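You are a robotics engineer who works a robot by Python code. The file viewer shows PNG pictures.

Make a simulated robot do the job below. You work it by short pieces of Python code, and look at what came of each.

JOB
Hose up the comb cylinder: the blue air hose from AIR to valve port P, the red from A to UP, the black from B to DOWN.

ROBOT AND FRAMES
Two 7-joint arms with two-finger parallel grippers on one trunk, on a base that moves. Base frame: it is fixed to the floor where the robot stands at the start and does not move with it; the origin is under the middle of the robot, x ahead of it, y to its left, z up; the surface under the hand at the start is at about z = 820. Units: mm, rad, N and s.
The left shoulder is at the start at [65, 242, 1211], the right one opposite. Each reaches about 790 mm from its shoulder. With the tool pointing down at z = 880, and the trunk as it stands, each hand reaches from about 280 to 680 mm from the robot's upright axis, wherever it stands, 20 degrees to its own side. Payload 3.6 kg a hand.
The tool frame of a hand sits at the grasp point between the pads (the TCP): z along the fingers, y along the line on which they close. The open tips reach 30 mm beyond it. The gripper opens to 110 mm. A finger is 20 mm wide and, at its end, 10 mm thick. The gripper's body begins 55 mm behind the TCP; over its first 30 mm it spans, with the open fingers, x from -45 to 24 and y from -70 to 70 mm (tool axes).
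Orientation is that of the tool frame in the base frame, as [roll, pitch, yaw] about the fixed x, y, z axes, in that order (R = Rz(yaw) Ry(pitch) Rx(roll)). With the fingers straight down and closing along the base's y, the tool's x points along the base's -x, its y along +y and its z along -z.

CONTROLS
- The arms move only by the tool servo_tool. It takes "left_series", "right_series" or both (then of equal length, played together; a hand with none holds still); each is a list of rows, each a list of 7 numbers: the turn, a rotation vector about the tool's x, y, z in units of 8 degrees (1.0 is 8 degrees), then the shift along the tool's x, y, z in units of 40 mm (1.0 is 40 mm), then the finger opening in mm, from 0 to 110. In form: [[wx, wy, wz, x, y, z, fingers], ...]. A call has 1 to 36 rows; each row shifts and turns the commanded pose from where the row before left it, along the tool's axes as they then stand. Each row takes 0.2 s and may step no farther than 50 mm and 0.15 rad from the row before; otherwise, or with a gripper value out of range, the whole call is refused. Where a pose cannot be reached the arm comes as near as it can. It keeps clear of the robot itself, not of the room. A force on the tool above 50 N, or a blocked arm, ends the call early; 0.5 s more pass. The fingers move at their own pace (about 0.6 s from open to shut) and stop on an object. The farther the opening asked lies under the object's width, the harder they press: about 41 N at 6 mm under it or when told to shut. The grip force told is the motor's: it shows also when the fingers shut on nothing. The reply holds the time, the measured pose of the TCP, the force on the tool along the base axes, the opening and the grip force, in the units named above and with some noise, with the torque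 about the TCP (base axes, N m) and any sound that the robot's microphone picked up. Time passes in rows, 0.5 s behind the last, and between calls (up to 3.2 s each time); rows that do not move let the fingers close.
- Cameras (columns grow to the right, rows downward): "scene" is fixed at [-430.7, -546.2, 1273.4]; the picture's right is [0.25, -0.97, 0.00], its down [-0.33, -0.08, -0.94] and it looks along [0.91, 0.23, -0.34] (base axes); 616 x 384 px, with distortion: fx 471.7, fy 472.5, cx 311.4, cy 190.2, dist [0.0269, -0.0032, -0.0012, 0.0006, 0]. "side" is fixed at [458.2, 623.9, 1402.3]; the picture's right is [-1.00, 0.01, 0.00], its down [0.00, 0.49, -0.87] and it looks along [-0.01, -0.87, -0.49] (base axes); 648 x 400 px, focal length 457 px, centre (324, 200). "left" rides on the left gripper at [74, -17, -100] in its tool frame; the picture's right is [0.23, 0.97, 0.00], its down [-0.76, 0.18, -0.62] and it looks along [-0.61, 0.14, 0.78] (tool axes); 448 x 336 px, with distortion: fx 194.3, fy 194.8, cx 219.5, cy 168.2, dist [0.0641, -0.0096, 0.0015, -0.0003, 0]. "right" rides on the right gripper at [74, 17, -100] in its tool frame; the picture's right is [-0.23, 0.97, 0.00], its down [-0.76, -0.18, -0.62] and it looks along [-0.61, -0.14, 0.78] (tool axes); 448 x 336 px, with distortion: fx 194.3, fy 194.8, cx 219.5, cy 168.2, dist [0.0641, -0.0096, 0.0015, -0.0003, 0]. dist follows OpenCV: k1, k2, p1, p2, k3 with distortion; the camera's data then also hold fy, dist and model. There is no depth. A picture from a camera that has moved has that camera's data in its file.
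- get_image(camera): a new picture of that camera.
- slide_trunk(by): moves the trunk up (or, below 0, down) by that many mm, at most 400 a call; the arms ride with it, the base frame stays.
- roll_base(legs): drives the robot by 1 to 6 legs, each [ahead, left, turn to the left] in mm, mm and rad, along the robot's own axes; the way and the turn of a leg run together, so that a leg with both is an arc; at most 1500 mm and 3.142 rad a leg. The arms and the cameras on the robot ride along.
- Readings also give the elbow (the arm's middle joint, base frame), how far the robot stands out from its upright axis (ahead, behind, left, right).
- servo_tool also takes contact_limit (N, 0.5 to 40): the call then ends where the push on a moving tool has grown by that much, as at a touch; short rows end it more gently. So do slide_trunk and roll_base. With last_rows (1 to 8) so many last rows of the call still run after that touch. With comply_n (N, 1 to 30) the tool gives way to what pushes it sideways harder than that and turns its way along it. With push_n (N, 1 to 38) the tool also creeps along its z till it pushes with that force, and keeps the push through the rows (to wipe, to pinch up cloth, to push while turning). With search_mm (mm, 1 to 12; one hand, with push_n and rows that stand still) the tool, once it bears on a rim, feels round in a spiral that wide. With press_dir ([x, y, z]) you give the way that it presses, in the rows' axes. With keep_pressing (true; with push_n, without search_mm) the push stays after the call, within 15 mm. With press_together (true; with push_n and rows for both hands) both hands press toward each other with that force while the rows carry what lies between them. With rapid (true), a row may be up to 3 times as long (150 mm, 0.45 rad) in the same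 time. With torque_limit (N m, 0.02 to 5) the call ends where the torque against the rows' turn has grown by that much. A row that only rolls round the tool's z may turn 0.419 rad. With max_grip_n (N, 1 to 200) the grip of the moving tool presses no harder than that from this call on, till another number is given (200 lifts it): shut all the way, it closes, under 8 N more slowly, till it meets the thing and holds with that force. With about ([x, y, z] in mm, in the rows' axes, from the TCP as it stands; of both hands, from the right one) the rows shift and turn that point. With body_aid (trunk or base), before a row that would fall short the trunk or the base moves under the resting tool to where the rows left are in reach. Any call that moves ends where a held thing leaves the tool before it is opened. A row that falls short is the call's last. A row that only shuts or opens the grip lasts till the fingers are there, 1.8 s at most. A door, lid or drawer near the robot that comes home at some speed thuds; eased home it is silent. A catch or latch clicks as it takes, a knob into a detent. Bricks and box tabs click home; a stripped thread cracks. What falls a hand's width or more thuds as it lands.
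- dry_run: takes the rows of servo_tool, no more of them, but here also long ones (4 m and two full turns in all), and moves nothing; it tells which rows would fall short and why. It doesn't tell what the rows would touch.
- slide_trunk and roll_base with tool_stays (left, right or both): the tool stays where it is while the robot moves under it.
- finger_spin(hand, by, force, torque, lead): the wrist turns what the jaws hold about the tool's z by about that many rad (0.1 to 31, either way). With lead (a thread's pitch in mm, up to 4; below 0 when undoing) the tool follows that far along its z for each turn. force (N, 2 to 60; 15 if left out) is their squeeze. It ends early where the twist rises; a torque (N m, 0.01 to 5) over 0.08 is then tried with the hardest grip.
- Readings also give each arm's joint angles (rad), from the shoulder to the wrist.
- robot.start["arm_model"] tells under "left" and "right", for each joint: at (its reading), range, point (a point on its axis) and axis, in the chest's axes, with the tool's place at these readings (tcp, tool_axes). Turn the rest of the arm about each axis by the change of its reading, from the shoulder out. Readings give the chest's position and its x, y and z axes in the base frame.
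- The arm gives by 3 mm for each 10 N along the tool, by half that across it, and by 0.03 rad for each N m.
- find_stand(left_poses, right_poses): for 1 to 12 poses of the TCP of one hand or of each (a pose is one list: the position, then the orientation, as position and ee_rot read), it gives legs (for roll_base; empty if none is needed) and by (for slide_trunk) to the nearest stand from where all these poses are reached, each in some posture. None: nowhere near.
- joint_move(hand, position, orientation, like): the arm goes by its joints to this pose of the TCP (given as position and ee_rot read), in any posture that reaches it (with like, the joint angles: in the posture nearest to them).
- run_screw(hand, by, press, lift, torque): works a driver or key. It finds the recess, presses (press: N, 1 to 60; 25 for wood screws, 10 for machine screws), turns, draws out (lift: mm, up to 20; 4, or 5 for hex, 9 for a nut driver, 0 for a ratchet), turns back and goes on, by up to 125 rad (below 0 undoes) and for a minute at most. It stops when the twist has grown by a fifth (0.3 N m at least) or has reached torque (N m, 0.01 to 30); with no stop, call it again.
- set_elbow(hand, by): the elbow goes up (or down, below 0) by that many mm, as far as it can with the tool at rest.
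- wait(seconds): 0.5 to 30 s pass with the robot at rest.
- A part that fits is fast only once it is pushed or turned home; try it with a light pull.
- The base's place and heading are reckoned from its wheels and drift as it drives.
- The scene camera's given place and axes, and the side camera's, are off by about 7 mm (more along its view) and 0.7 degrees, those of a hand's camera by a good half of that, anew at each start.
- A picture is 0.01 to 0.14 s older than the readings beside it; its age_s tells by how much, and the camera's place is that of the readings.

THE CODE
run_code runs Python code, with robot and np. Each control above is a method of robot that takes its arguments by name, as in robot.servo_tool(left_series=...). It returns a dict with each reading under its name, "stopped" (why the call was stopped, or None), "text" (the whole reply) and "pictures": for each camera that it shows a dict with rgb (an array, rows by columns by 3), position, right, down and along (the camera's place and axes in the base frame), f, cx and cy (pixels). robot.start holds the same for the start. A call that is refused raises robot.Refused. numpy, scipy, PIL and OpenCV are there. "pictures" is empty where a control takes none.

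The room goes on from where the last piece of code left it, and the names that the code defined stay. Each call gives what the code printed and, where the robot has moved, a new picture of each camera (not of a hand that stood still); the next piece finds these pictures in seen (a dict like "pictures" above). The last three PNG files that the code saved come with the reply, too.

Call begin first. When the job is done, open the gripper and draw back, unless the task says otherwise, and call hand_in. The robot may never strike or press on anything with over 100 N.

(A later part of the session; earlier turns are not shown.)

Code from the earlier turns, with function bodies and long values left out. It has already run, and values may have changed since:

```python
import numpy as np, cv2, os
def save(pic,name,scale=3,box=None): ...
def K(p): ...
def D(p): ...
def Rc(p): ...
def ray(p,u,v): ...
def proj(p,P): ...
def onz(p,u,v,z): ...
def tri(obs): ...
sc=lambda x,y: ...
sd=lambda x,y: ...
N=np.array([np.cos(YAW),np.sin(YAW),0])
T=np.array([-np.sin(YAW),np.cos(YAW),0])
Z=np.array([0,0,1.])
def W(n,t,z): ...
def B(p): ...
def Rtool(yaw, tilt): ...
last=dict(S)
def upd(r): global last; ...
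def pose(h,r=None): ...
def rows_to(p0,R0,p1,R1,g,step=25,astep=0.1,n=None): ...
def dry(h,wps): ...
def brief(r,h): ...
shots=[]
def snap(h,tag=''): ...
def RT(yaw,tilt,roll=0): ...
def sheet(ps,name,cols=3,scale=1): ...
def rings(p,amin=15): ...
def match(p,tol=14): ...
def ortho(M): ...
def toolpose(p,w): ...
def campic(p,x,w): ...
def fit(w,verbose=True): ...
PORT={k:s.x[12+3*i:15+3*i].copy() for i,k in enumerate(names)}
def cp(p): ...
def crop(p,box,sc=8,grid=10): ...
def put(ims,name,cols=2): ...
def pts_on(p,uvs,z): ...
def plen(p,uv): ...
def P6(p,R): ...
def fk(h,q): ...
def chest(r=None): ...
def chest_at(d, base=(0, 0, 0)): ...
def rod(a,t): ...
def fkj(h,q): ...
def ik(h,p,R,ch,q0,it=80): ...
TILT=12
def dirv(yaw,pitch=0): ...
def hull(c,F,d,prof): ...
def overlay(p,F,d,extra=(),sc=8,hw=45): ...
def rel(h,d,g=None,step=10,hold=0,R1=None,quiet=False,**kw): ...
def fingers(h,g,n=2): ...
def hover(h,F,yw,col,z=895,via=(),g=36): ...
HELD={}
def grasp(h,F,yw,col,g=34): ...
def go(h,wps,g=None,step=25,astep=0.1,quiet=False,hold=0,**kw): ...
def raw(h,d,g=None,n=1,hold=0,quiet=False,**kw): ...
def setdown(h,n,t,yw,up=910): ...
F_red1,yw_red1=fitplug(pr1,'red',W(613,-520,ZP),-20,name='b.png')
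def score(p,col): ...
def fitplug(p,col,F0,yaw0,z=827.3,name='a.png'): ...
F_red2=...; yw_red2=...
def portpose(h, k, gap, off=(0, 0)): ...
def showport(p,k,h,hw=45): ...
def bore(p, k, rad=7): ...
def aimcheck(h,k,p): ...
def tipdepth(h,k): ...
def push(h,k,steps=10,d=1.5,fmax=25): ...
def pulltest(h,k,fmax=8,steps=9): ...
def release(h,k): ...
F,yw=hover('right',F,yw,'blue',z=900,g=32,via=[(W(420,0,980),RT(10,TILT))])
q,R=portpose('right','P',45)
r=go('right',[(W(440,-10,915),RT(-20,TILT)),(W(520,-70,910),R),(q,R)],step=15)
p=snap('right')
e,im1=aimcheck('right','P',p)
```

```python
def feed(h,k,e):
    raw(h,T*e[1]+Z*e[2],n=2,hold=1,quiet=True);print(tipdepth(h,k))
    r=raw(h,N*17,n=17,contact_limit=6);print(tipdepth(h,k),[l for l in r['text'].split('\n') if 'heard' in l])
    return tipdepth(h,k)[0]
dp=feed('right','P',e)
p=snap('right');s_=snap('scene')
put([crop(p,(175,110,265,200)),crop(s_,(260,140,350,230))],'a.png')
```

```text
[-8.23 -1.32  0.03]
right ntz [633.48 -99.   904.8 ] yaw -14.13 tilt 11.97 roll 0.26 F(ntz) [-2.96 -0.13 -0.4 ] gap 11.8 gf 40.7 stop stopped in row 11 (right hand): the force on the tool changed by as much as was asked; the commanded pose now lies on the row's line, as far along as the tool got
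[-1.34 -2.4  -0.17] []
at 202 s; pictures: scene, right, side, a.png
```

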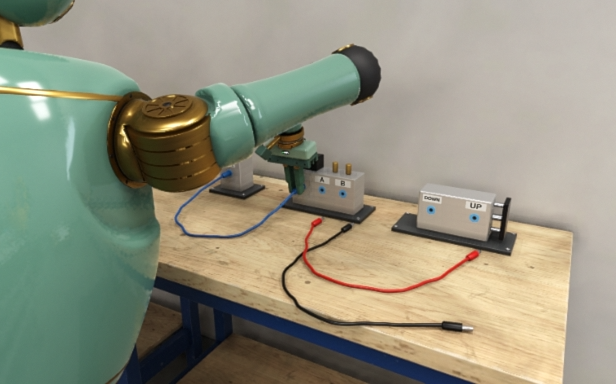

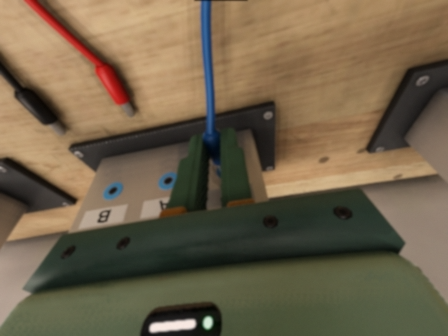

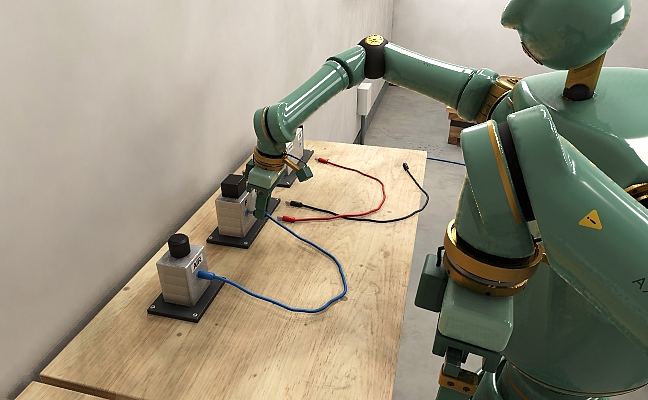

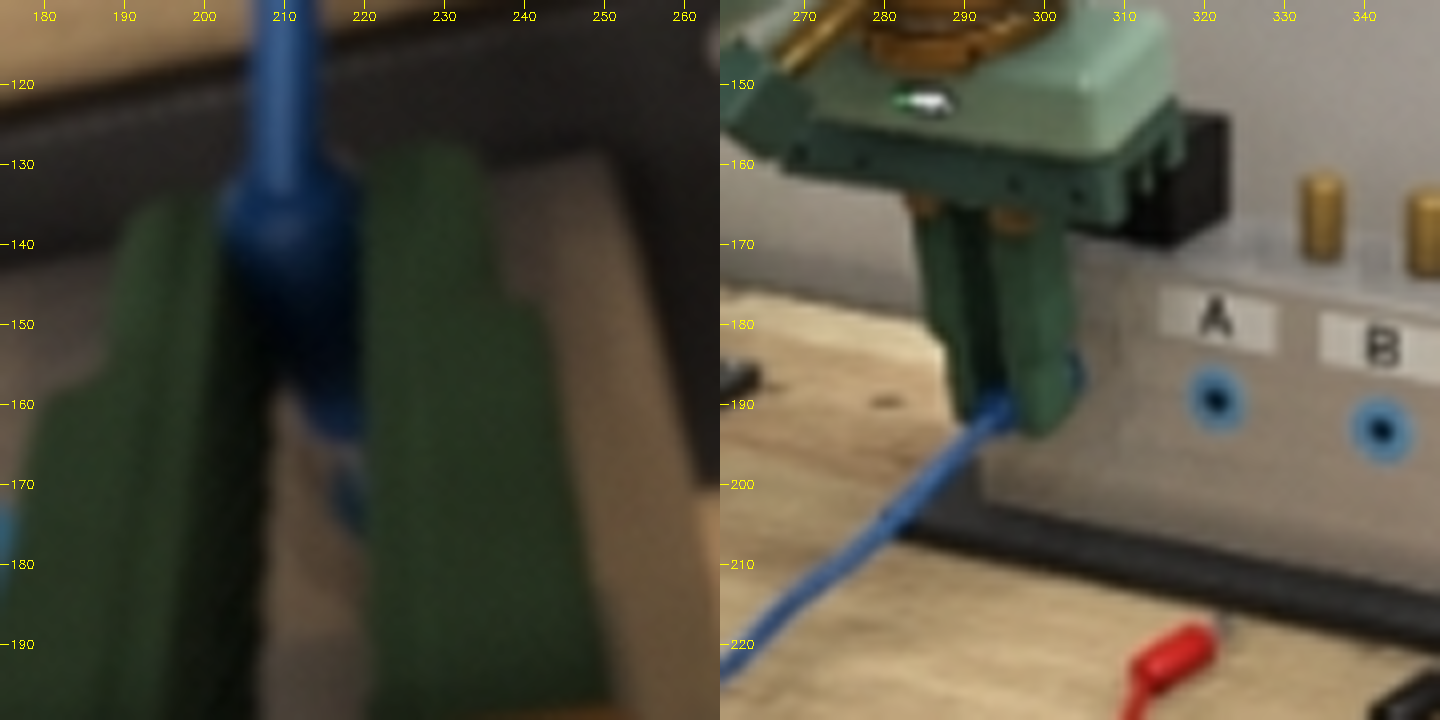

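```python
q,R=toolpose(p,0.5);tip=q+R@(HELD['right']['F']+16*HELD['right']['d'])
for k in('A','B'):
    X,con=bore(p,k);print(k,B(X-PORT[k]),con,'P - tip',B(X-PORT[k]+PORT['P']-tip))
pp=shots[-3];print(pp['cam'])
q2,R2=toolpose(pp,0.5);tip2=q2+R2@(HELD['right']['F']+16*HELD['right']['d'])
for k in('P','A','B'):
    X,con=bore(pp,k);print(k,B(X-PORT[k]),con,'P - tip',B(X-PORT[k]+PORT['P']-tip2))
X,_=bore(p,'A')
put([overlay(p,q+R@HELD['right']['F'],R@HELD['right']['d'],[(X-PORT['A']+PORT['P'],9.7),(X-PORT['A']+PORT['P'],4),(X,9.7)],hw=60)],'a.png',1)
```

```text
A [-0.    0.69  0.27] 80.05882263183594 P - tip [0.56 2.62 0.04]
B [-0.    0.61  0.12] 80.19490051269531 P - tip [ 0.56  2.54 -0.11]
right
P [ 0.  -0.3 -0.4] 44.75257110595703 P - tip [  7.78 -10.69  -0.06]
A [-0.   -0.12 -0.7 ] 87.41452026367188 P - tip [  7.78 -10.51  -0.36]
B [ 0.   -0.35 -0.75] 87.32508850097656 P - tip [  7.78 -10.74  -0.41]
at 202 s; pictures: a.png
```

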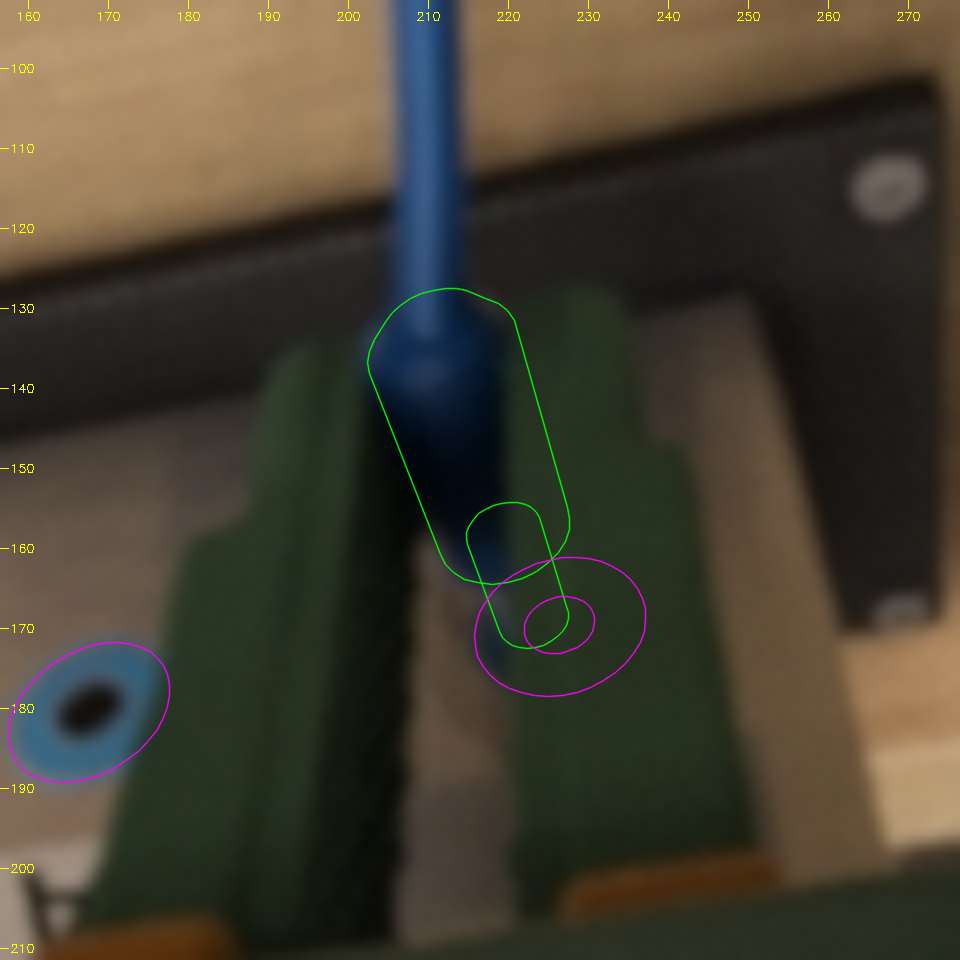

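```python
def miss(h,k,refs):
    p=snap(h);q,R=toolpose(p,0.5);tip=q+R@(HELD[h]['F']+16*HELD[h]['d']);es=[]
    for j in refs:
        X,con=bore(p,j)
        if con>30: es.append(B(X-PORT[j]+PORT[k]-tip))
    print('miss',np.array(es));return np.mean(es,0),p
def centre(h,k,refs,tol=0.5,it=4):
    for i in range(it):
        e,p=miss(h,k,refs)
        if np.hypot(e[1],e[2])<tol: break
        raw(h,(T*e[1]+Z*e[2])*0.85,n=1,hold=1,quiet=True)
    return e
raw('right',-N*3,n=1,hold=1)
e=centre('right','P',['A','B'])
r=raw('right',N*12,n=12,contact_limit=6);print(tipdepth('right','P'))
e,p=miss('right','P',['A','B'])
put([crop(p,(175,110,265,200))],'a.png',1)
```

```text
right ntz [ 631.69 -100.07  905.1 ] yaw -14.13 tilt 12.09 roll 0.26 F(ntz) [-1.04 -0.78 -0.2 ] gap 11.8 gf 41.1 stop None
miss [[ 2.57  2.23 -0.76]
 [ 2.57  2.3  -0.81]]
miss [[ 3.43  0.62 -0.21]
 [ 3.43  0.43 -0.44]]
miss [[ 3.45  0.34 -0.09]
 [ 3.45  0.03 -0.18]]
right ntz [639.87 -96.96 904.6 ] yaw -14.15 tilt 12.15 roll 0.15 F(ntz) [-1.94 -0.91  0.8 ] gap 11.8 gf 41.3 stop stopped in row 12 (right hand): the force on the tool changed by as much as was asked; the commanded pose now lies on the row's line, as far along as the tool got
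[ 5.13 -0.42 -0.26]
miss [[-5.    0.16  0.39]
 [-5.    0.07  0.15]]
at 207 s; pictures: scene, right, side, a.png
```

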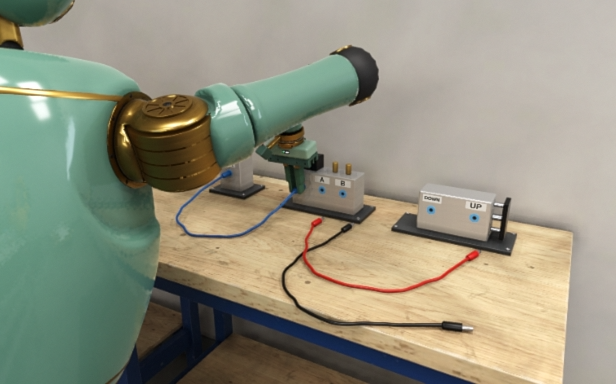

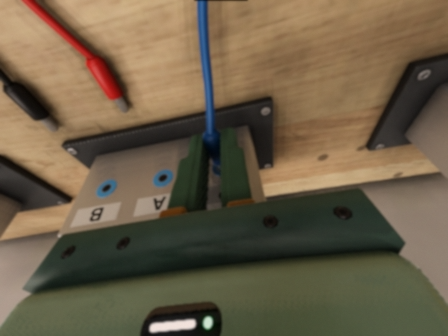

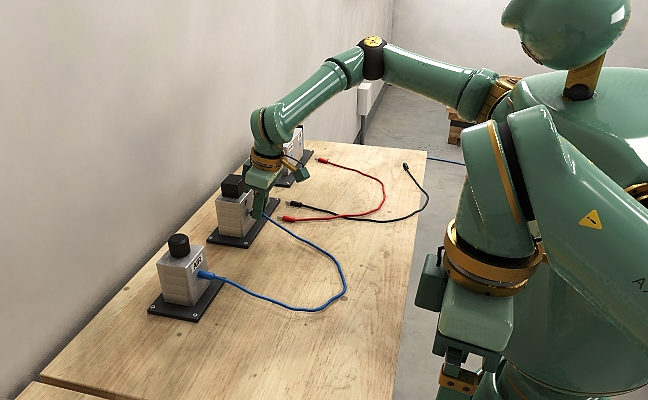

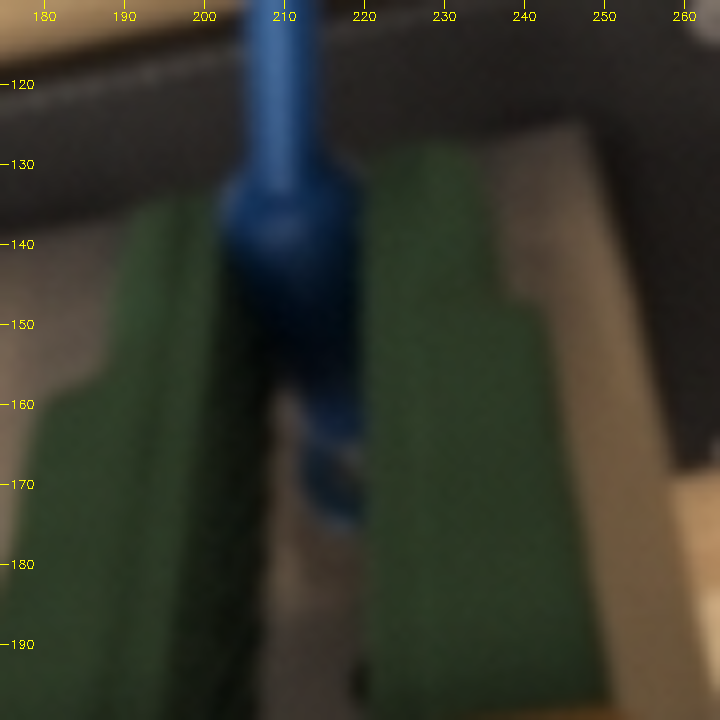

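```python
def push(h,k,steps=10,d=1.5,fmax=25):
    heard=False
    for i in range(steps):
        r=raw(h,N*d,n=1,hold=2,quiet=True)
        f=B(np.array(r[h+'_contact_force']))
        snd=[l for l in r['text'].split('\n') if any(w in l.lower() for w in('heard','stop'))]
        print(i,'tip',tipdepth(h,k),'F',f,'gap',r[h+'_finger_gap'],snd)
        heard=heard or any('snap' in l for l in snd)
        if r['stopped'] or np.linalg.norm(f)>fmax or snd: break
    return heard
ok=push('right','P',14)
if ok:
    push('right','P',3,1.5,16)
    f=pulltest('right','P')
p=snap('right');put([crop(p,(175,110,265,200))],'a.png',1)
```

```text
0 tip [ 5.19 -0.37 -0.28] F [-4.49 -0.21  0.  ] gap 11.8 []
1 tip [ 7.02 -0.44 -0.73] F [-3.73 -0.33  1.7 ] gap 11.8 []
2 tip [ 8.18 -0.91 -0.73] F [-4.56  0.9   2.2 ] gap 11.8 []
3 tip [ 8.62 -0.85 -0.7 ] F [-5.74 -0.95  1.  ] gap 11.8 []
4 tip [10.02 -0.38 -0.84] F [-7.61 -0.91  1.2 ] gap 11.8 []
5 tip [10.52 -0.02 -0.12] F [-9.77 -1.77  2.8 ] gap 11.8 []
6 tip [10.91  0.03 -0.09] F [-12.85  -1.42   2.6 ] gap 11.8 []
7 tip [10.61  0.49 -1.  ] F [-15.18  -1.6    1.6 ] gap 11.8 []
8 tip [12.39  0.04  0.48] F [-12.37  -0.88   1.6 ] gap 11.8 ['heard: snap']
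0 tip [14.96 -1.01 -1.19] F [-12.52   0.11   1.5 ] gap 11.8 []
1 tip [15.04 -0.99 -1.23] F [-15.66  -1.31   1.  ] gap 11.8 []
2 tip [15.1  -1.   -1.21] F [-20.29  -1.77   2.2 ] gap 11.8 []
pull 0 tip [15.06 -1.02 -1.24] F [-16.29  -1.68   1.1 ] []
pull 1 tip [15.11 -0.93 -1.27] F [-13.82  -0.84   1.9 ] []
pull 2 tip [15.06 -0.95 -1.29] F [-10.23  -1.16   1.1 ] []
pull 3 tip [14.99 -1.   -1.21] F [-4.63 -1.28  1.1 ] []
pull 4 tip [14.97 -0.96 -1.17] F [-1.16 -1.95  1.  ] []
pull 5 tip [14.95 -0.88 -1.16] F [1.82 0.15 1.2 ] []
pull 6 tip [15.08 -1.23 -0.74] F [7.05 2.31 0.9 ] []
pull 7 tip [15.03 -1.26 -0.76] F [11.08  1.48  0.4 ] []
at 221 s; pictures: scene, right, side, a.png
```

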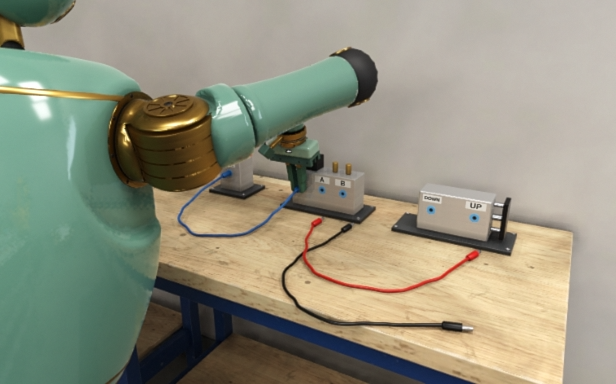

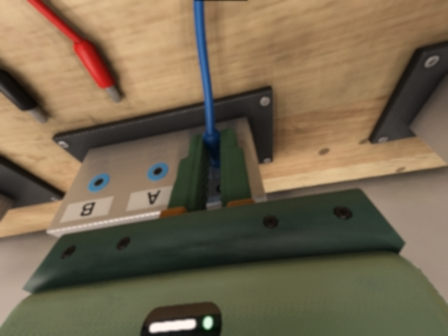

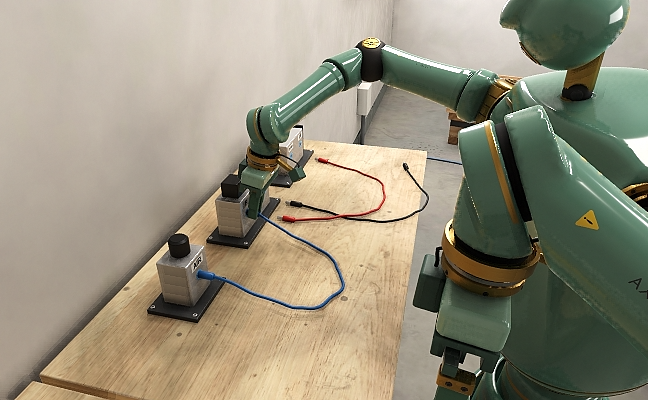

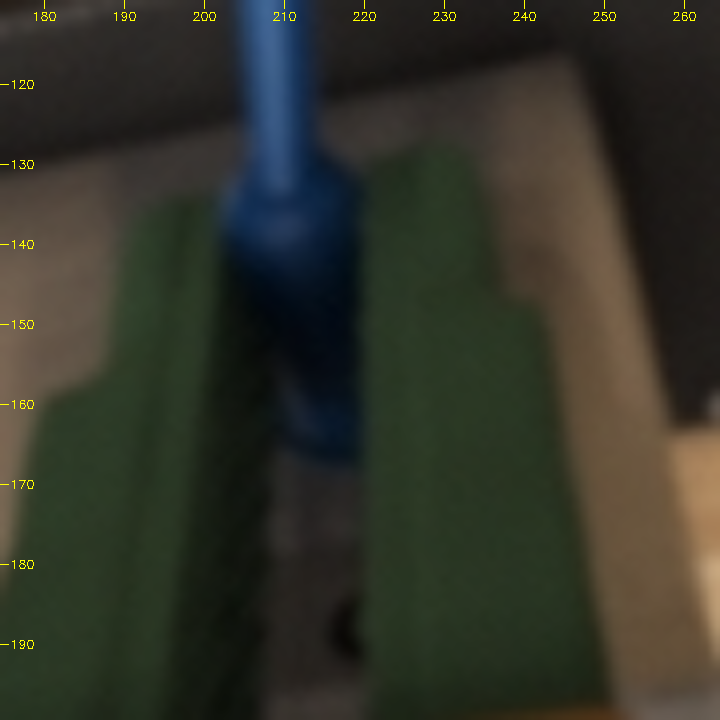

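```python
pa,pb=release('right','P')
put([crop(pa,(175,110,265,200)),crop(pb,(175,80,265,170))],'b.png')
F,yw=hover('right',F_red2,yw_red2,'red',z=895,g=30,via=[(W(600,-150,955),RT(-14.3,TILT))])
```

```text
right ntz [649.77 -97.73 904.1 ] yaw -14.10 tilt 12.03 roll 0.15 F(ntz) [-0.46  0.19 -0.5 ] gap 11.8 gf 41.1 stop None
right ntz [650.04 -97.56 904.1 ] yaw -14.10 tilt 12.03 roll 0.15 F(ntz) [ 0.12 -0.07 -0.8 ] gap 31.6 gf 0.1 stop None
right ntz [637.33 -97.91 948.4 ] yaw -14.10 tilt 12.03 roll 0.15 F(ntz) [-0.31 -0.39 -0.5 ] gap 31.6 gf 0.0 stop None
right ntz [ 590.84 -172.61  896.1 ] yaw -19.44 tilt 11.92 roll 0.09 F(ntz) [-0.37  0.63  0.7 ] gap 29.9 gf 0.1 stop None
[2.152, 0.949, -2.185, 1.869, 1.862, -1.349, 1.634] [287.5, -481.8, 1177.0]
plug front [ 612.37 -175.04  827.3 ] yaw -19.3
at 226 s; pictures: scene, right, side, b.png, a.png
```

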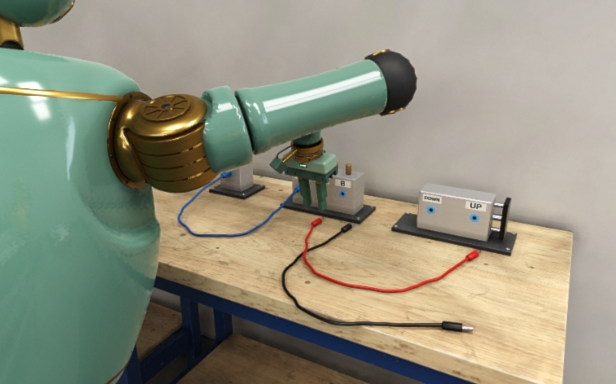

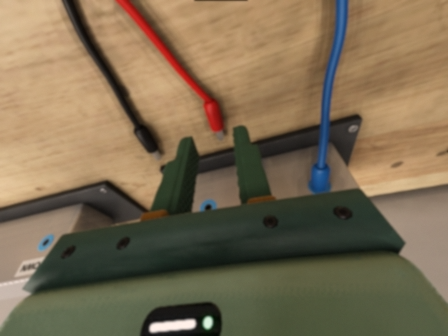

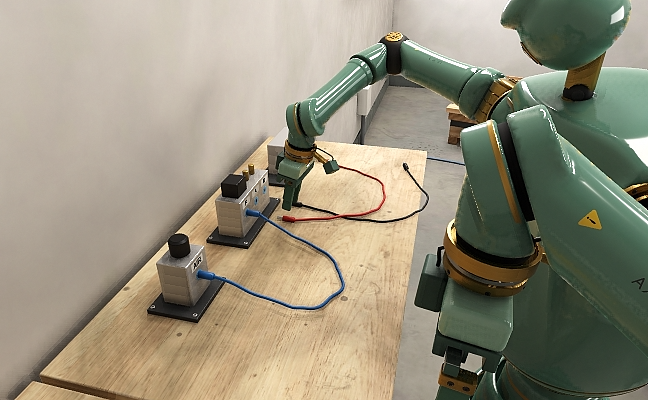

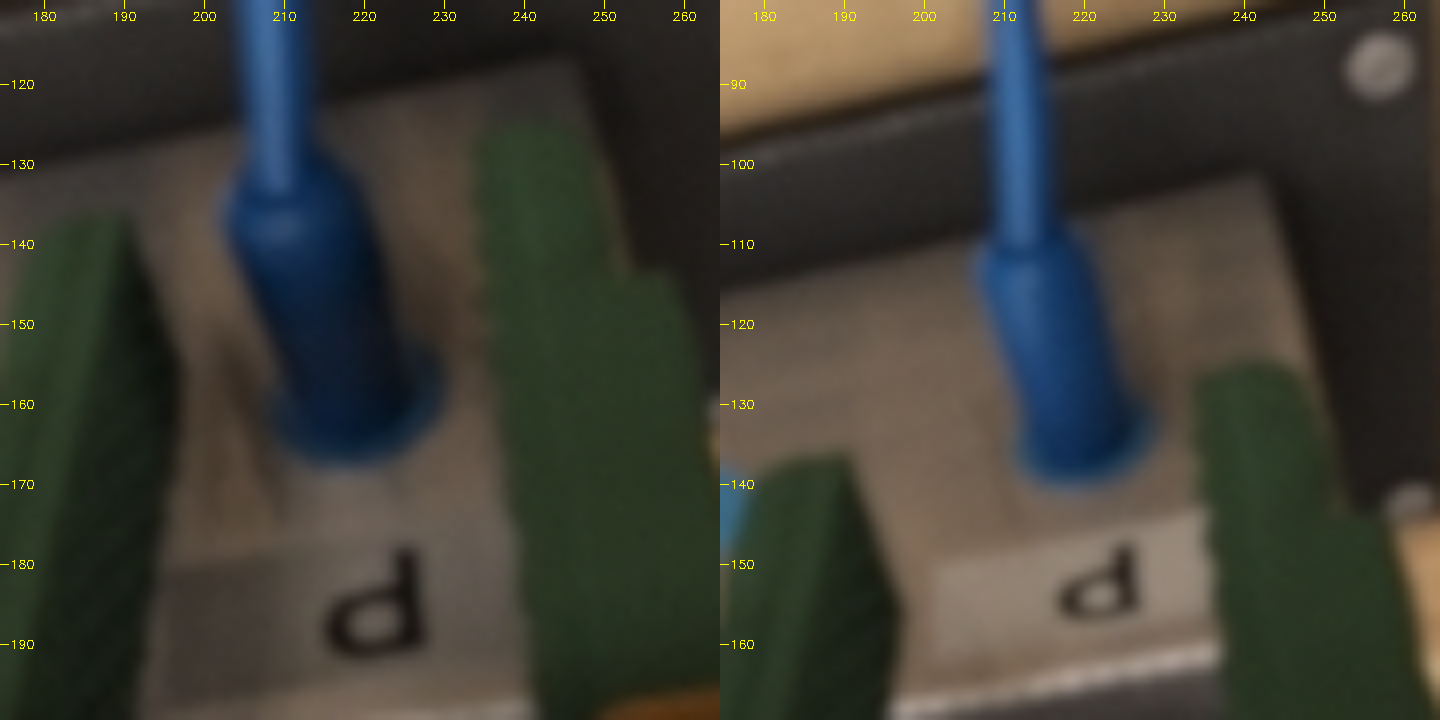

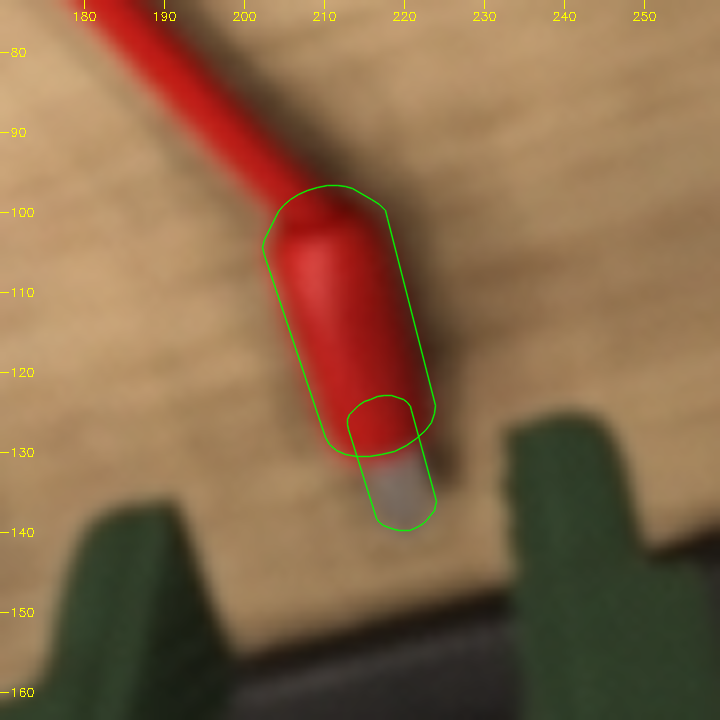

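```python
ft=grasp('right',F,yw,'red',g=30)
if ft is not None:
    HELD['right']['F']=HELD['right']['F']+0.8*HELD['right']['d']
    go('right',[portpose('right','A',35,(0,0)),portpose('right','A',8,(10,0))],step=10,hold=2)
    p=snap('right');e,im1=aimcheck('right','A',p);miss('right','A',['A','B'])
    put([im1,crop(p,(175,110,265,200))],'b.png')
```

```text
right ntz [ 590.59 -171.64  860.5 ] yaw -19.44 tilt 11.92 roll 0.09 F(ntz) [ 0.07  0.53 -0.5 ] gap 29.9 gf 0.0 stop None
right ntz [ 591.42 -172.05  851.3 ] yaw -19.46 tilt 11.92 roll -0.02 F(ntz) [0.89 0.54 1.4 ] gap 29.9 gf 0.1 stop stopped in row 11 (right hand): the force on the tool changed by as much as was asked; the commanded pose now lies on the row's line, as far along as the tool got
right ntz [ 591.88 -172.24  851.6 ] yaw -19.44 tilt 11.92 roll 0.09 F(ntz) [-0.34  0.12  0.  ] gap 29.9 gf 0.0 stop None
plug front [ 612.87 -174.69  826.61] yaw -17.8
plug front in tool [-14.97  -0.49  29.04] tcp z 851.9065298993912 yaw off 1.5
right ntz [ 592.37 -172.12  852.1 ] yaw -19.46 tilt 11.92 roll -0.02 F(ntz) [ 0.58  0.97 -0.1 ] gap 11.5 gf 41.1 stop None
right ntz [ 592.21 -173.91  892.3 ] yaw -19.46 tilt 11.92 roll -0.02 F(ntz) [ 0.75  0.29 -0.1 ] gap 11.5 gf 41.0 stop None
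right ntz [ 625.13 -139.93  904.5 ] yaw -14.37 tilt 12.32 roll 0.20 F(ntz) [-0.14 -0.24  0.  ] gap 11.5 gf 41.6 stop None
bore [ 670.81 -151.16  880.23] contrast 41 bore-tip (n,t,z) [  7.5  -11.66   1.25]
miss [[  7.5  -11.7    1.25]
 [  7.5  -11.94   1.19]]
at 234 s; pictures: scene, right, side, a.png, b.png
```

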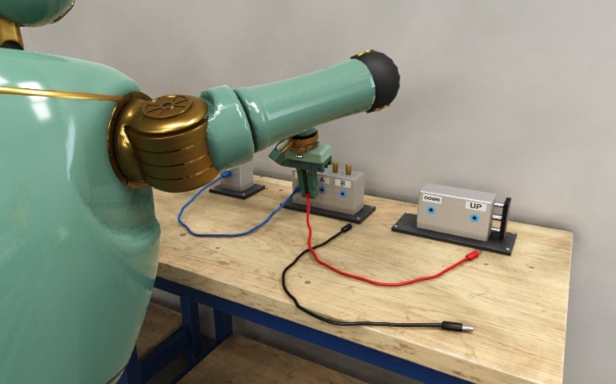

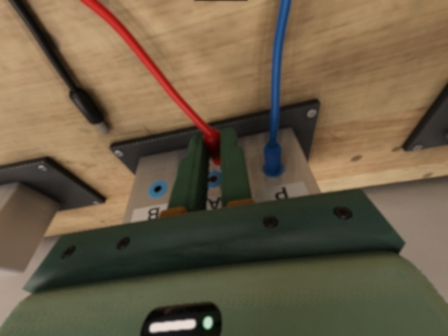

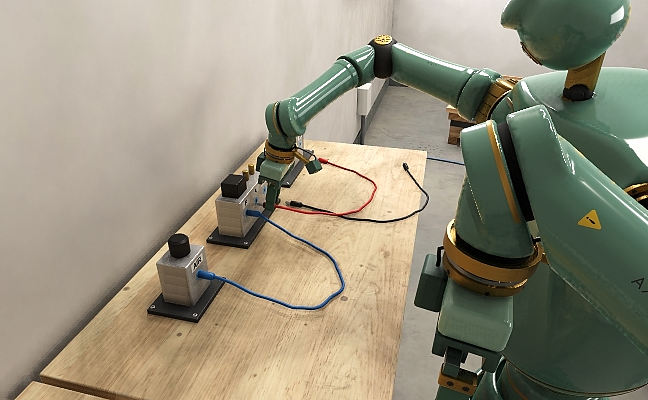

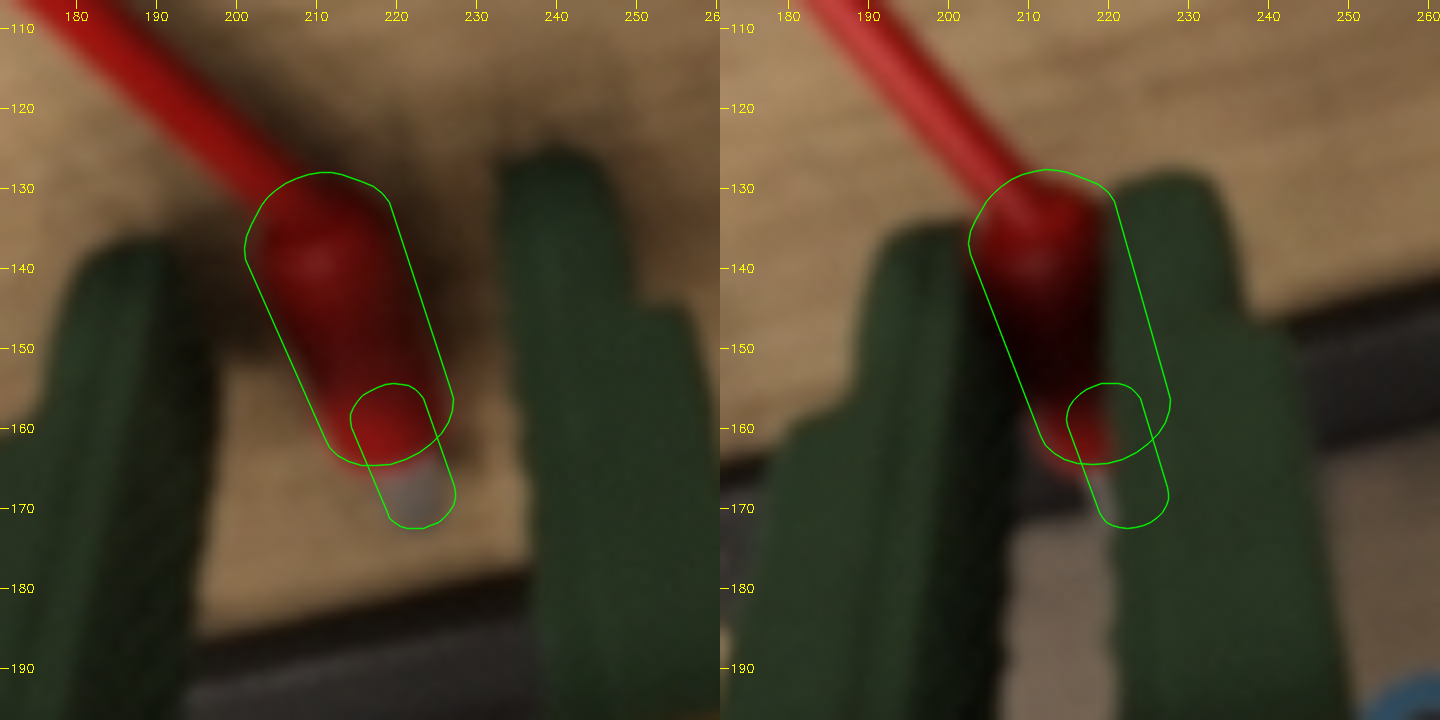

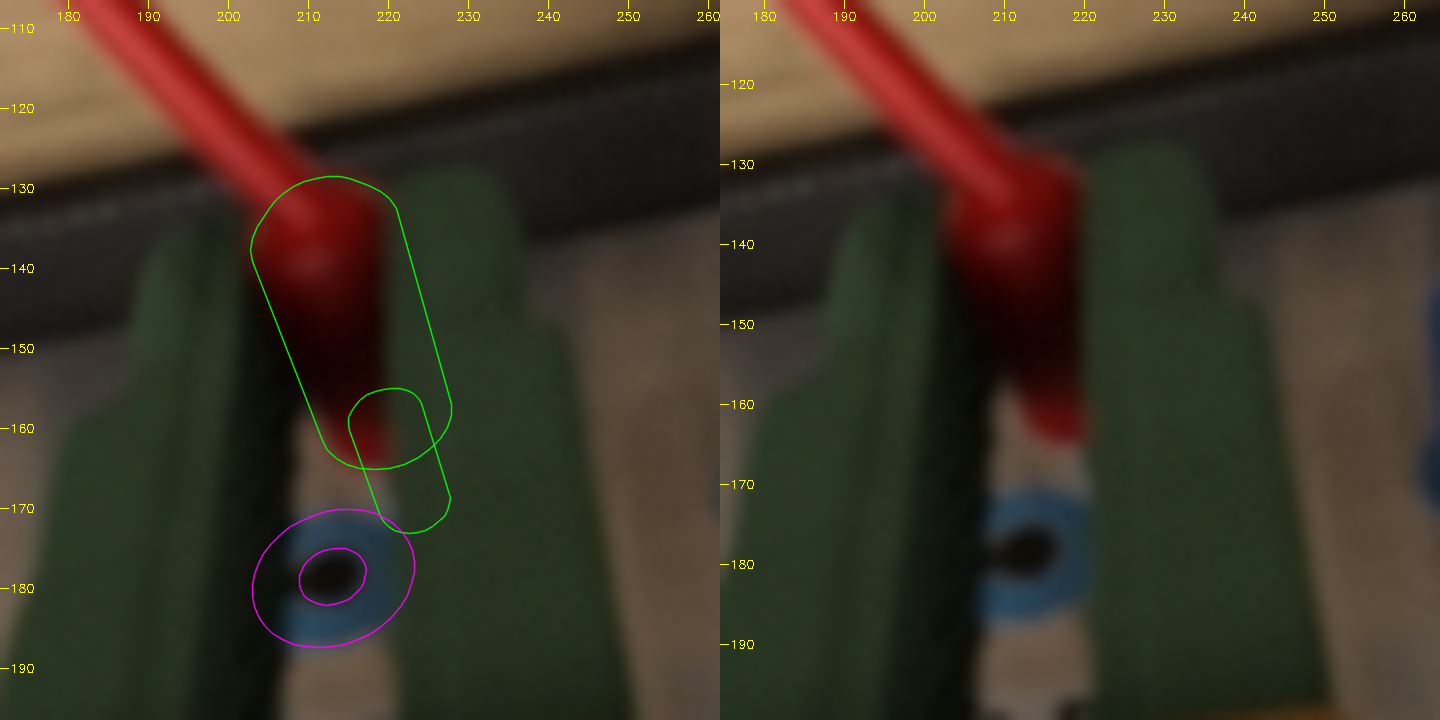

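```python
raw('right',T*-10.5+Z*1.0+N*3.5,n=3,hold=1,quiet=True)
e=centre('right','A',['B'])
r=raw('right',N*13,n=13,contact_limit=6);print(tipdepth('right','A'))
e,p=miss('right','A',['B'])
put([crop(p,(175,110,265,200))],'a.png',1)
```

```text
miss [[ 4.06 -1.72 -0.61]]
miss [[ 4.55 -1.01 -0.47]]
miss [[ 4.69  0.17 -0.72]]
miss [[3.34 0.76 0.6 ]]
right ntz [ 639.61 -150.99  904.9 ] yaw -14.35 tilt 12.15 roll 0.03 F(ntz) [ 1.85 -1.18  1.4 ] gap 11.5 gf 41.6 stop stopped in row 13 (right hand): the force on the tool changed by as much as was asked; the commanded pose now lies on the row's line, as far along as the tool got
[ 6.35  0.49 -0.23]
miss [[-6.8  -0.2  -0.21]]
at 240 s; pictures: scene, right, side, a.png
```

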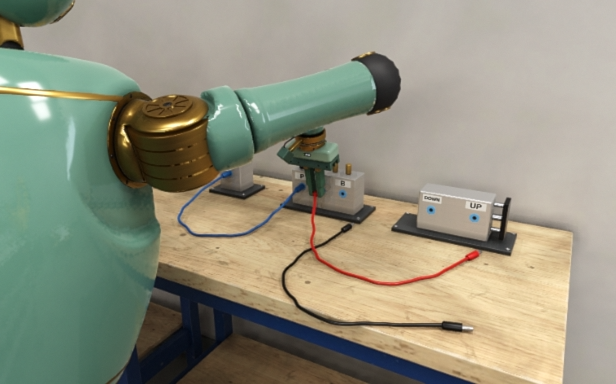

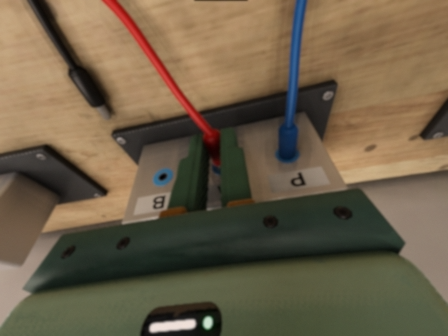

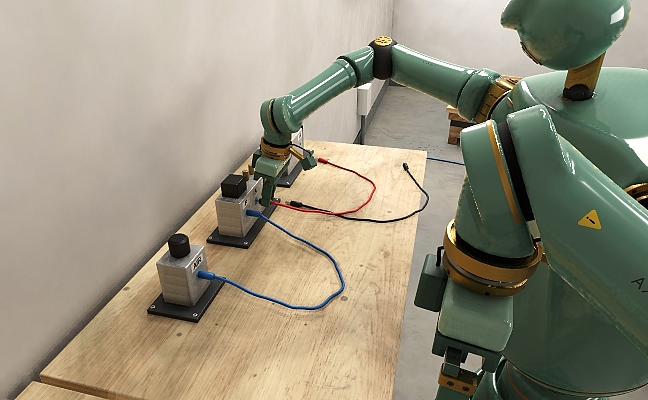

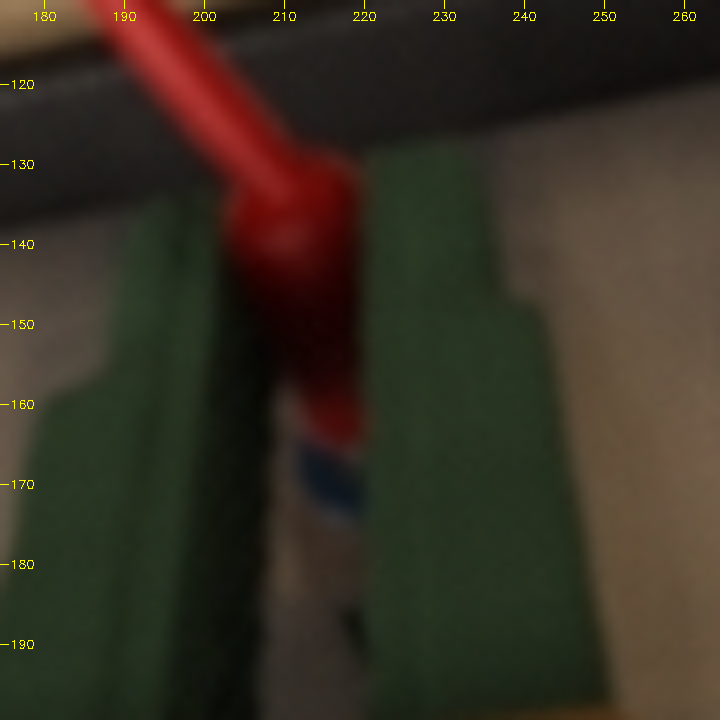

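```python
ok=push('right','A',14)
if ok:
    push('right','A',3,1.5,16)
    f=pulltest('right','A')
p=snap('right');put([crop(p,(175,110,265,200))],'a.png',1)
```

```text
0 tip [ 6.33  0.39 -0.2 ] F [-0.29 -0.49  1.  ] gap 11.5 []
1 tip [ 6.47  0.45 -0.22] F [-3.4  -0.04  0.8 ] gap 11.5 []
2 tip [ 7.39 -0.41  0.98] F [-5.09 -0.27  2.  ] gap 11.5 []
3 tip [ 7.54 -0.44  1.01] F [-6.08 -2.48  2.4 ] gap 11.5 []
4 tip [ 9.6  -0.42  0.53] F [-8.17 -1.15  1.4 ] gap 11.5 []
5 tip [10.46  0.33  0.76] F [-10.79  -1.41   2.7 ] gap 11.5 []
6 tip [ 9.71 -0.64 -0.22] F [-13.16  -3.04   2.1 ] gap 11.5 []
7 tip [10.07 -0.56 -0.19] F [-14.84  -1.31   2.3 ] gap 11.5 []
8 tip [14.76 -0.48  0.78] F [-12.12  -0.61   0.4 ] gap 11.5 ['heard: snap']
0 tip [15.27 -0.49  0.68] F [-14.45  -1.62   1.7 ] gap 11.5 []
1 tip [15.09  0.24  0.17] F [-18.86  -1.3    2.4 ] gap 11.5 []
pull 0 tip [15.07  0.25  0.18] F [-14.14  -0.82   1.9 ] []
pull 1 tip [15.05  0.36  0.23] F [-9.9  -0.05  1.7 ] []
pull 2 tip [15.13  0.33  0.25] F [-7.13 -0.37  2.1 ] []
pull 3 tip [15.08  0.3   0.22] F [-2.83 -1.03  2.2 ] []
pull 4 tip [14.99  0.33  0.27] F [0.92 0.03 1.9 ] []
pull 5 tip [13.75  0.32  0.16] F [3.92 2.03 0.9 ] []
pull 6 tip [13.71  0.36  0.17] F [ 8.71 -0.98  1.7 ] []
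at 253 s; pictures: scene, right, side, a.png
```

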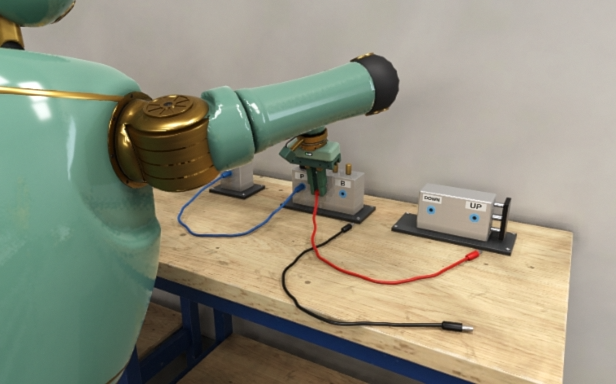

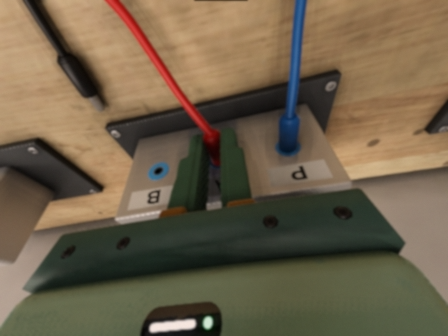

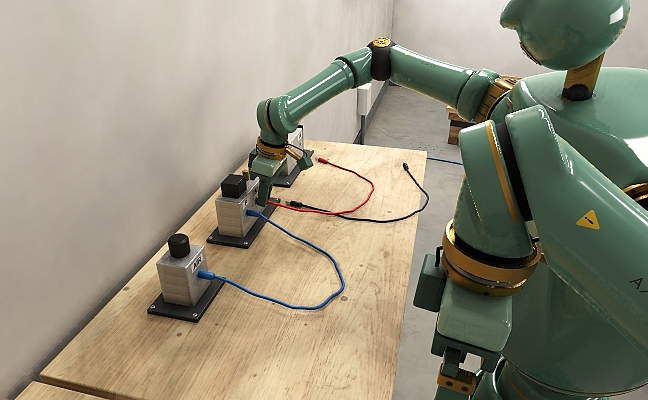

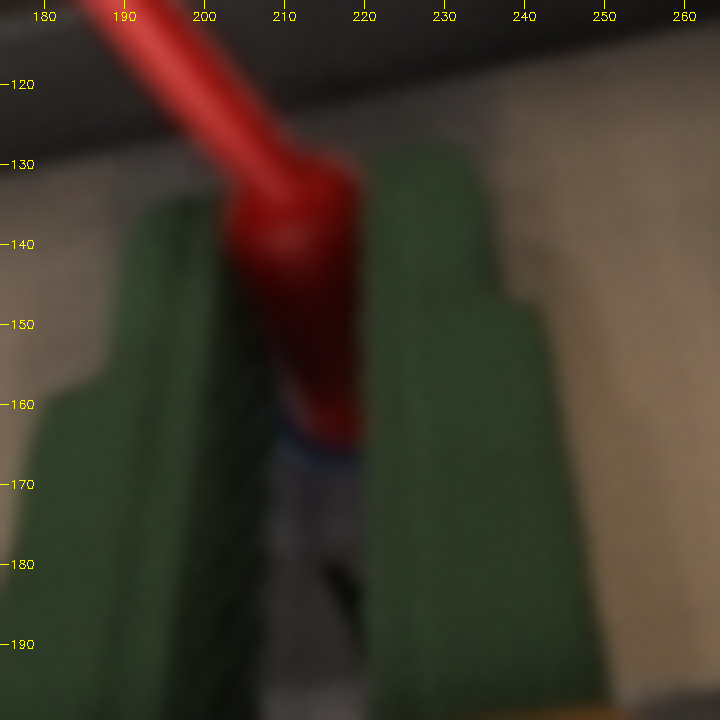

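```python
pa,pb=release('right','A')
put([crop(pa,(175,110,265,200)),crop(pb,(175,80,265,170))],'b.png')
F,yw=hover('right',F_red1,yw_red1,'red',z=895,g=32,via=[(W(590,-200,970),RT(-14.3,TILT)),(W(585,-480,960),RT(-30,TILT))])
```

```text
right ntz [ 646.89 -151.2   905.2 ] yaw -14.18 tilt 12.32 roll 0.03 F(ntz) [1.48 0.27 2.2 ] gap 11.5 gf 40.6 stop None
right ntz [ 646.48 -151.62  904.6 ] yaw -14.18 tilt 12.32 roll 0.03 F(ntz) [ 0.29  0.07 -1.2 ] gap 31.9 gf 0.0 stop None
right ntz [ 636.17 -151.25  951.  ] yaw -14.18 tilt 12.32 roll 0.03 F(ntz) [ 0.   0.  -0.6] gap 31.9 gf 0.1 stop None
right ntz [ 592.95 -518.92  895.3 ] yaw -31.88 tilt 11.97 roll -0.20 F(ntz) [ 0.03 -0.51 -0.2 ] gap 31.9 gf 0.1 stop None
[2.152, 1.525, -2.098, 1.372, 1.95, -1.459, 0.836] [137.5, -553.3, 1122.2]
plug front [ 614.   -525.68  827.3 ] yaw -39.3
at 261 s; pictures: scene, right, side, b.png, a.png
```

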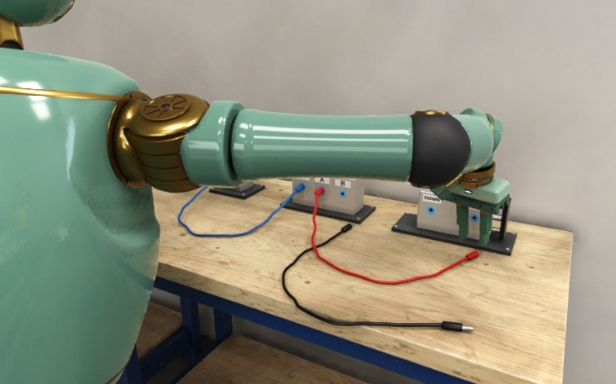

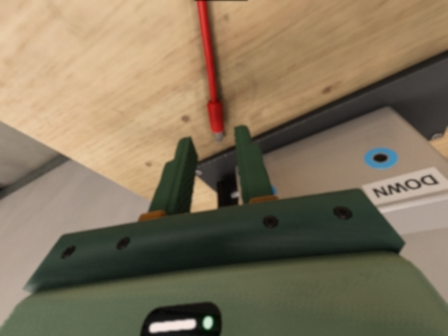

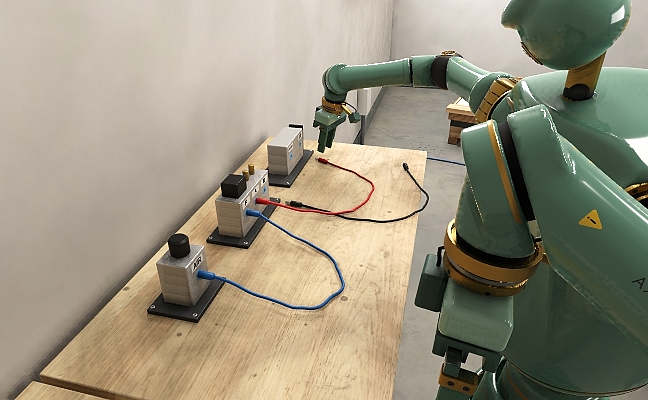

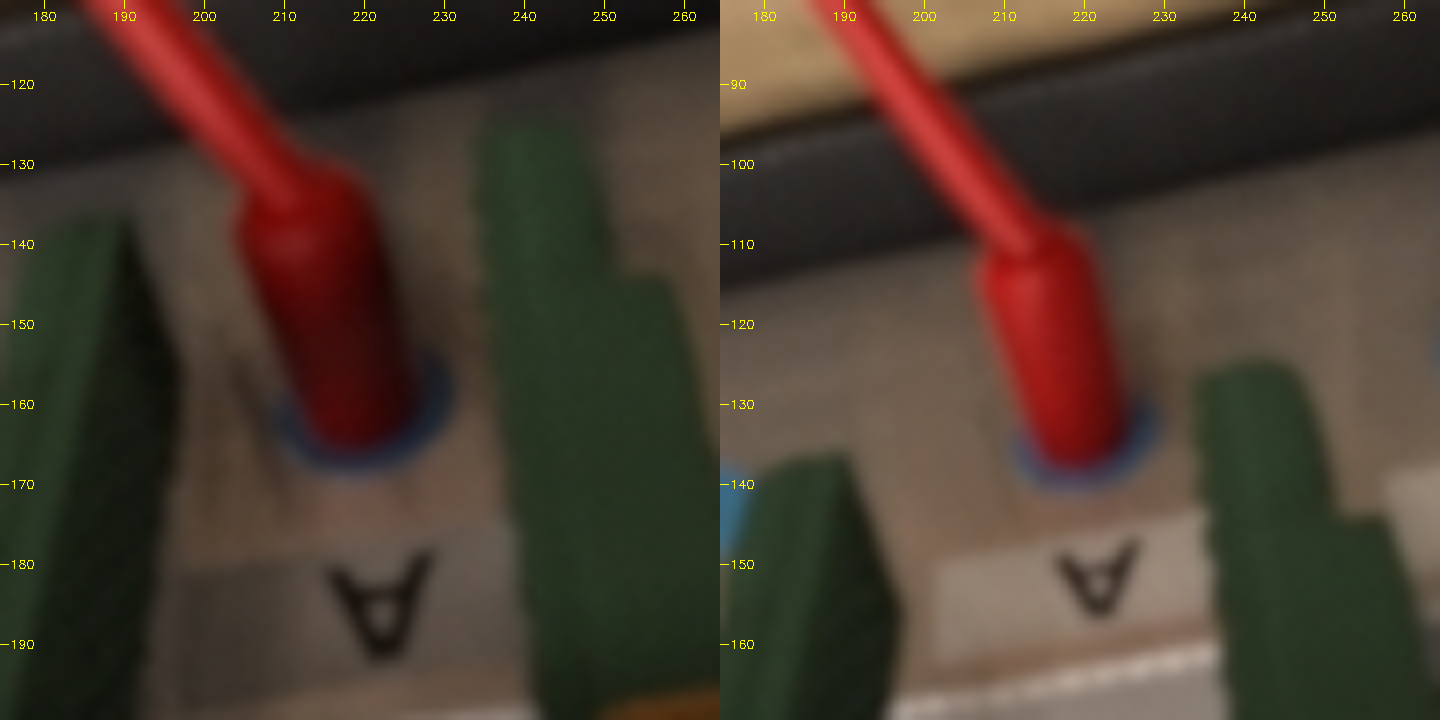

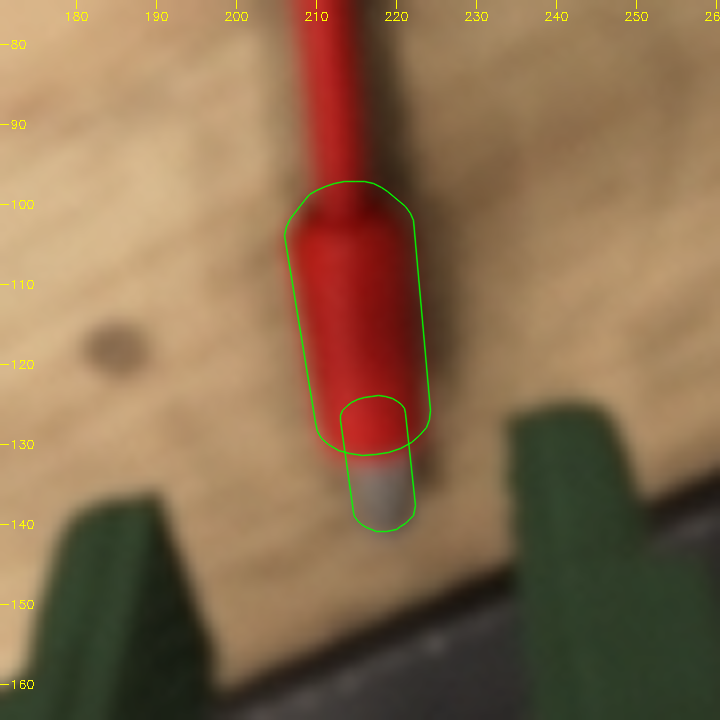

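```python
ft=grasp('right',F,yw,'red',g=30)
if ft is not None:
    HELD['right']['F']=HELD['right']['F']+0.8*HELD['right']['d']
    r=go('right',[portpose('right','UP',35,(0,0)),portpose('right','UP',8,(10,0))],step=10,astep=0.07,hold=2);print(r['right_joint angles'])
    p=snap('right');e,im1=aimcheck('right','UP',p);miss('right','UP',['UP','DOWN'])
    put([im1,crop(p,(175,110,265,200))],'b.png')
```

```text
right ntz [ 595.02 -516.54  859.2 ] yaw -39.05 tilt 11.86 roll -0.26 F(ntz) [ 1.09  0.17 -0.3 ] gap 30.1 gf 0.0 stop None
right ntz [ 594.9  -516.05  850.6 ] yaw -39.56 tilt 11.86 roll -0.26 F(ntz) [-1.77 -0.35  0.7 ] gap 29.9 gf 0.0 stop stopped in row 11 (right hand): the force on the tool changed by as much as was asked; the commanded pose now lies on the row's line, as far along as the tool got
right ntz [ 596.01 -515.97  852.  ] yaw -39.52 tilt 11.80 roll -0.31 F(ntz) [-0.44  0.1  -0.3 ] gap 30.0 gf 0.0 stop None
plug front [ 614.36 -524.71  826.5 ] yaw -37.3
plug front in tool [-14.58  -0.04  28.89] tcp z 851.7993719238403 yaw off 2.0
right ntz [ 594.19 -516.13  850.8 ] yaw -39.43 tilt 11.80 roll -0.15 F(ntz) [1.19 0.61 0.4 ] gap 11.7 gf 40.5 stop None
right ntz [ 595.02 -516.95  890.4 ] yaw -39.43 tilt 11.80 roll -0.15 F(ntz) [ 0.58 -0.26  0.  ] gap 11.7 gf 41.6 stop None
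right ntz [ 624.95 -496.73  904.5 ] yaw -14.40 tilt 12.15 roll 0.09 F(ntz) [-0.87 -1.05  0.4 ] gap 11.7 gf 41.3 stop None
[2.051, 1.421, -2.002, 1.257, 2.058, -1.443, 0.494]
bore [ 670.4  -506.97  878.1 ] contrast 51 bore-tip (n,t,z) [ 8.1  -9.76 -0.9 ]
miss [[ 8.1  -9.82 -0.91]
 [ 8.1  -9.38 -1.12]]
at 270 s; pictures: scene, right, side, a.png, b.png
```

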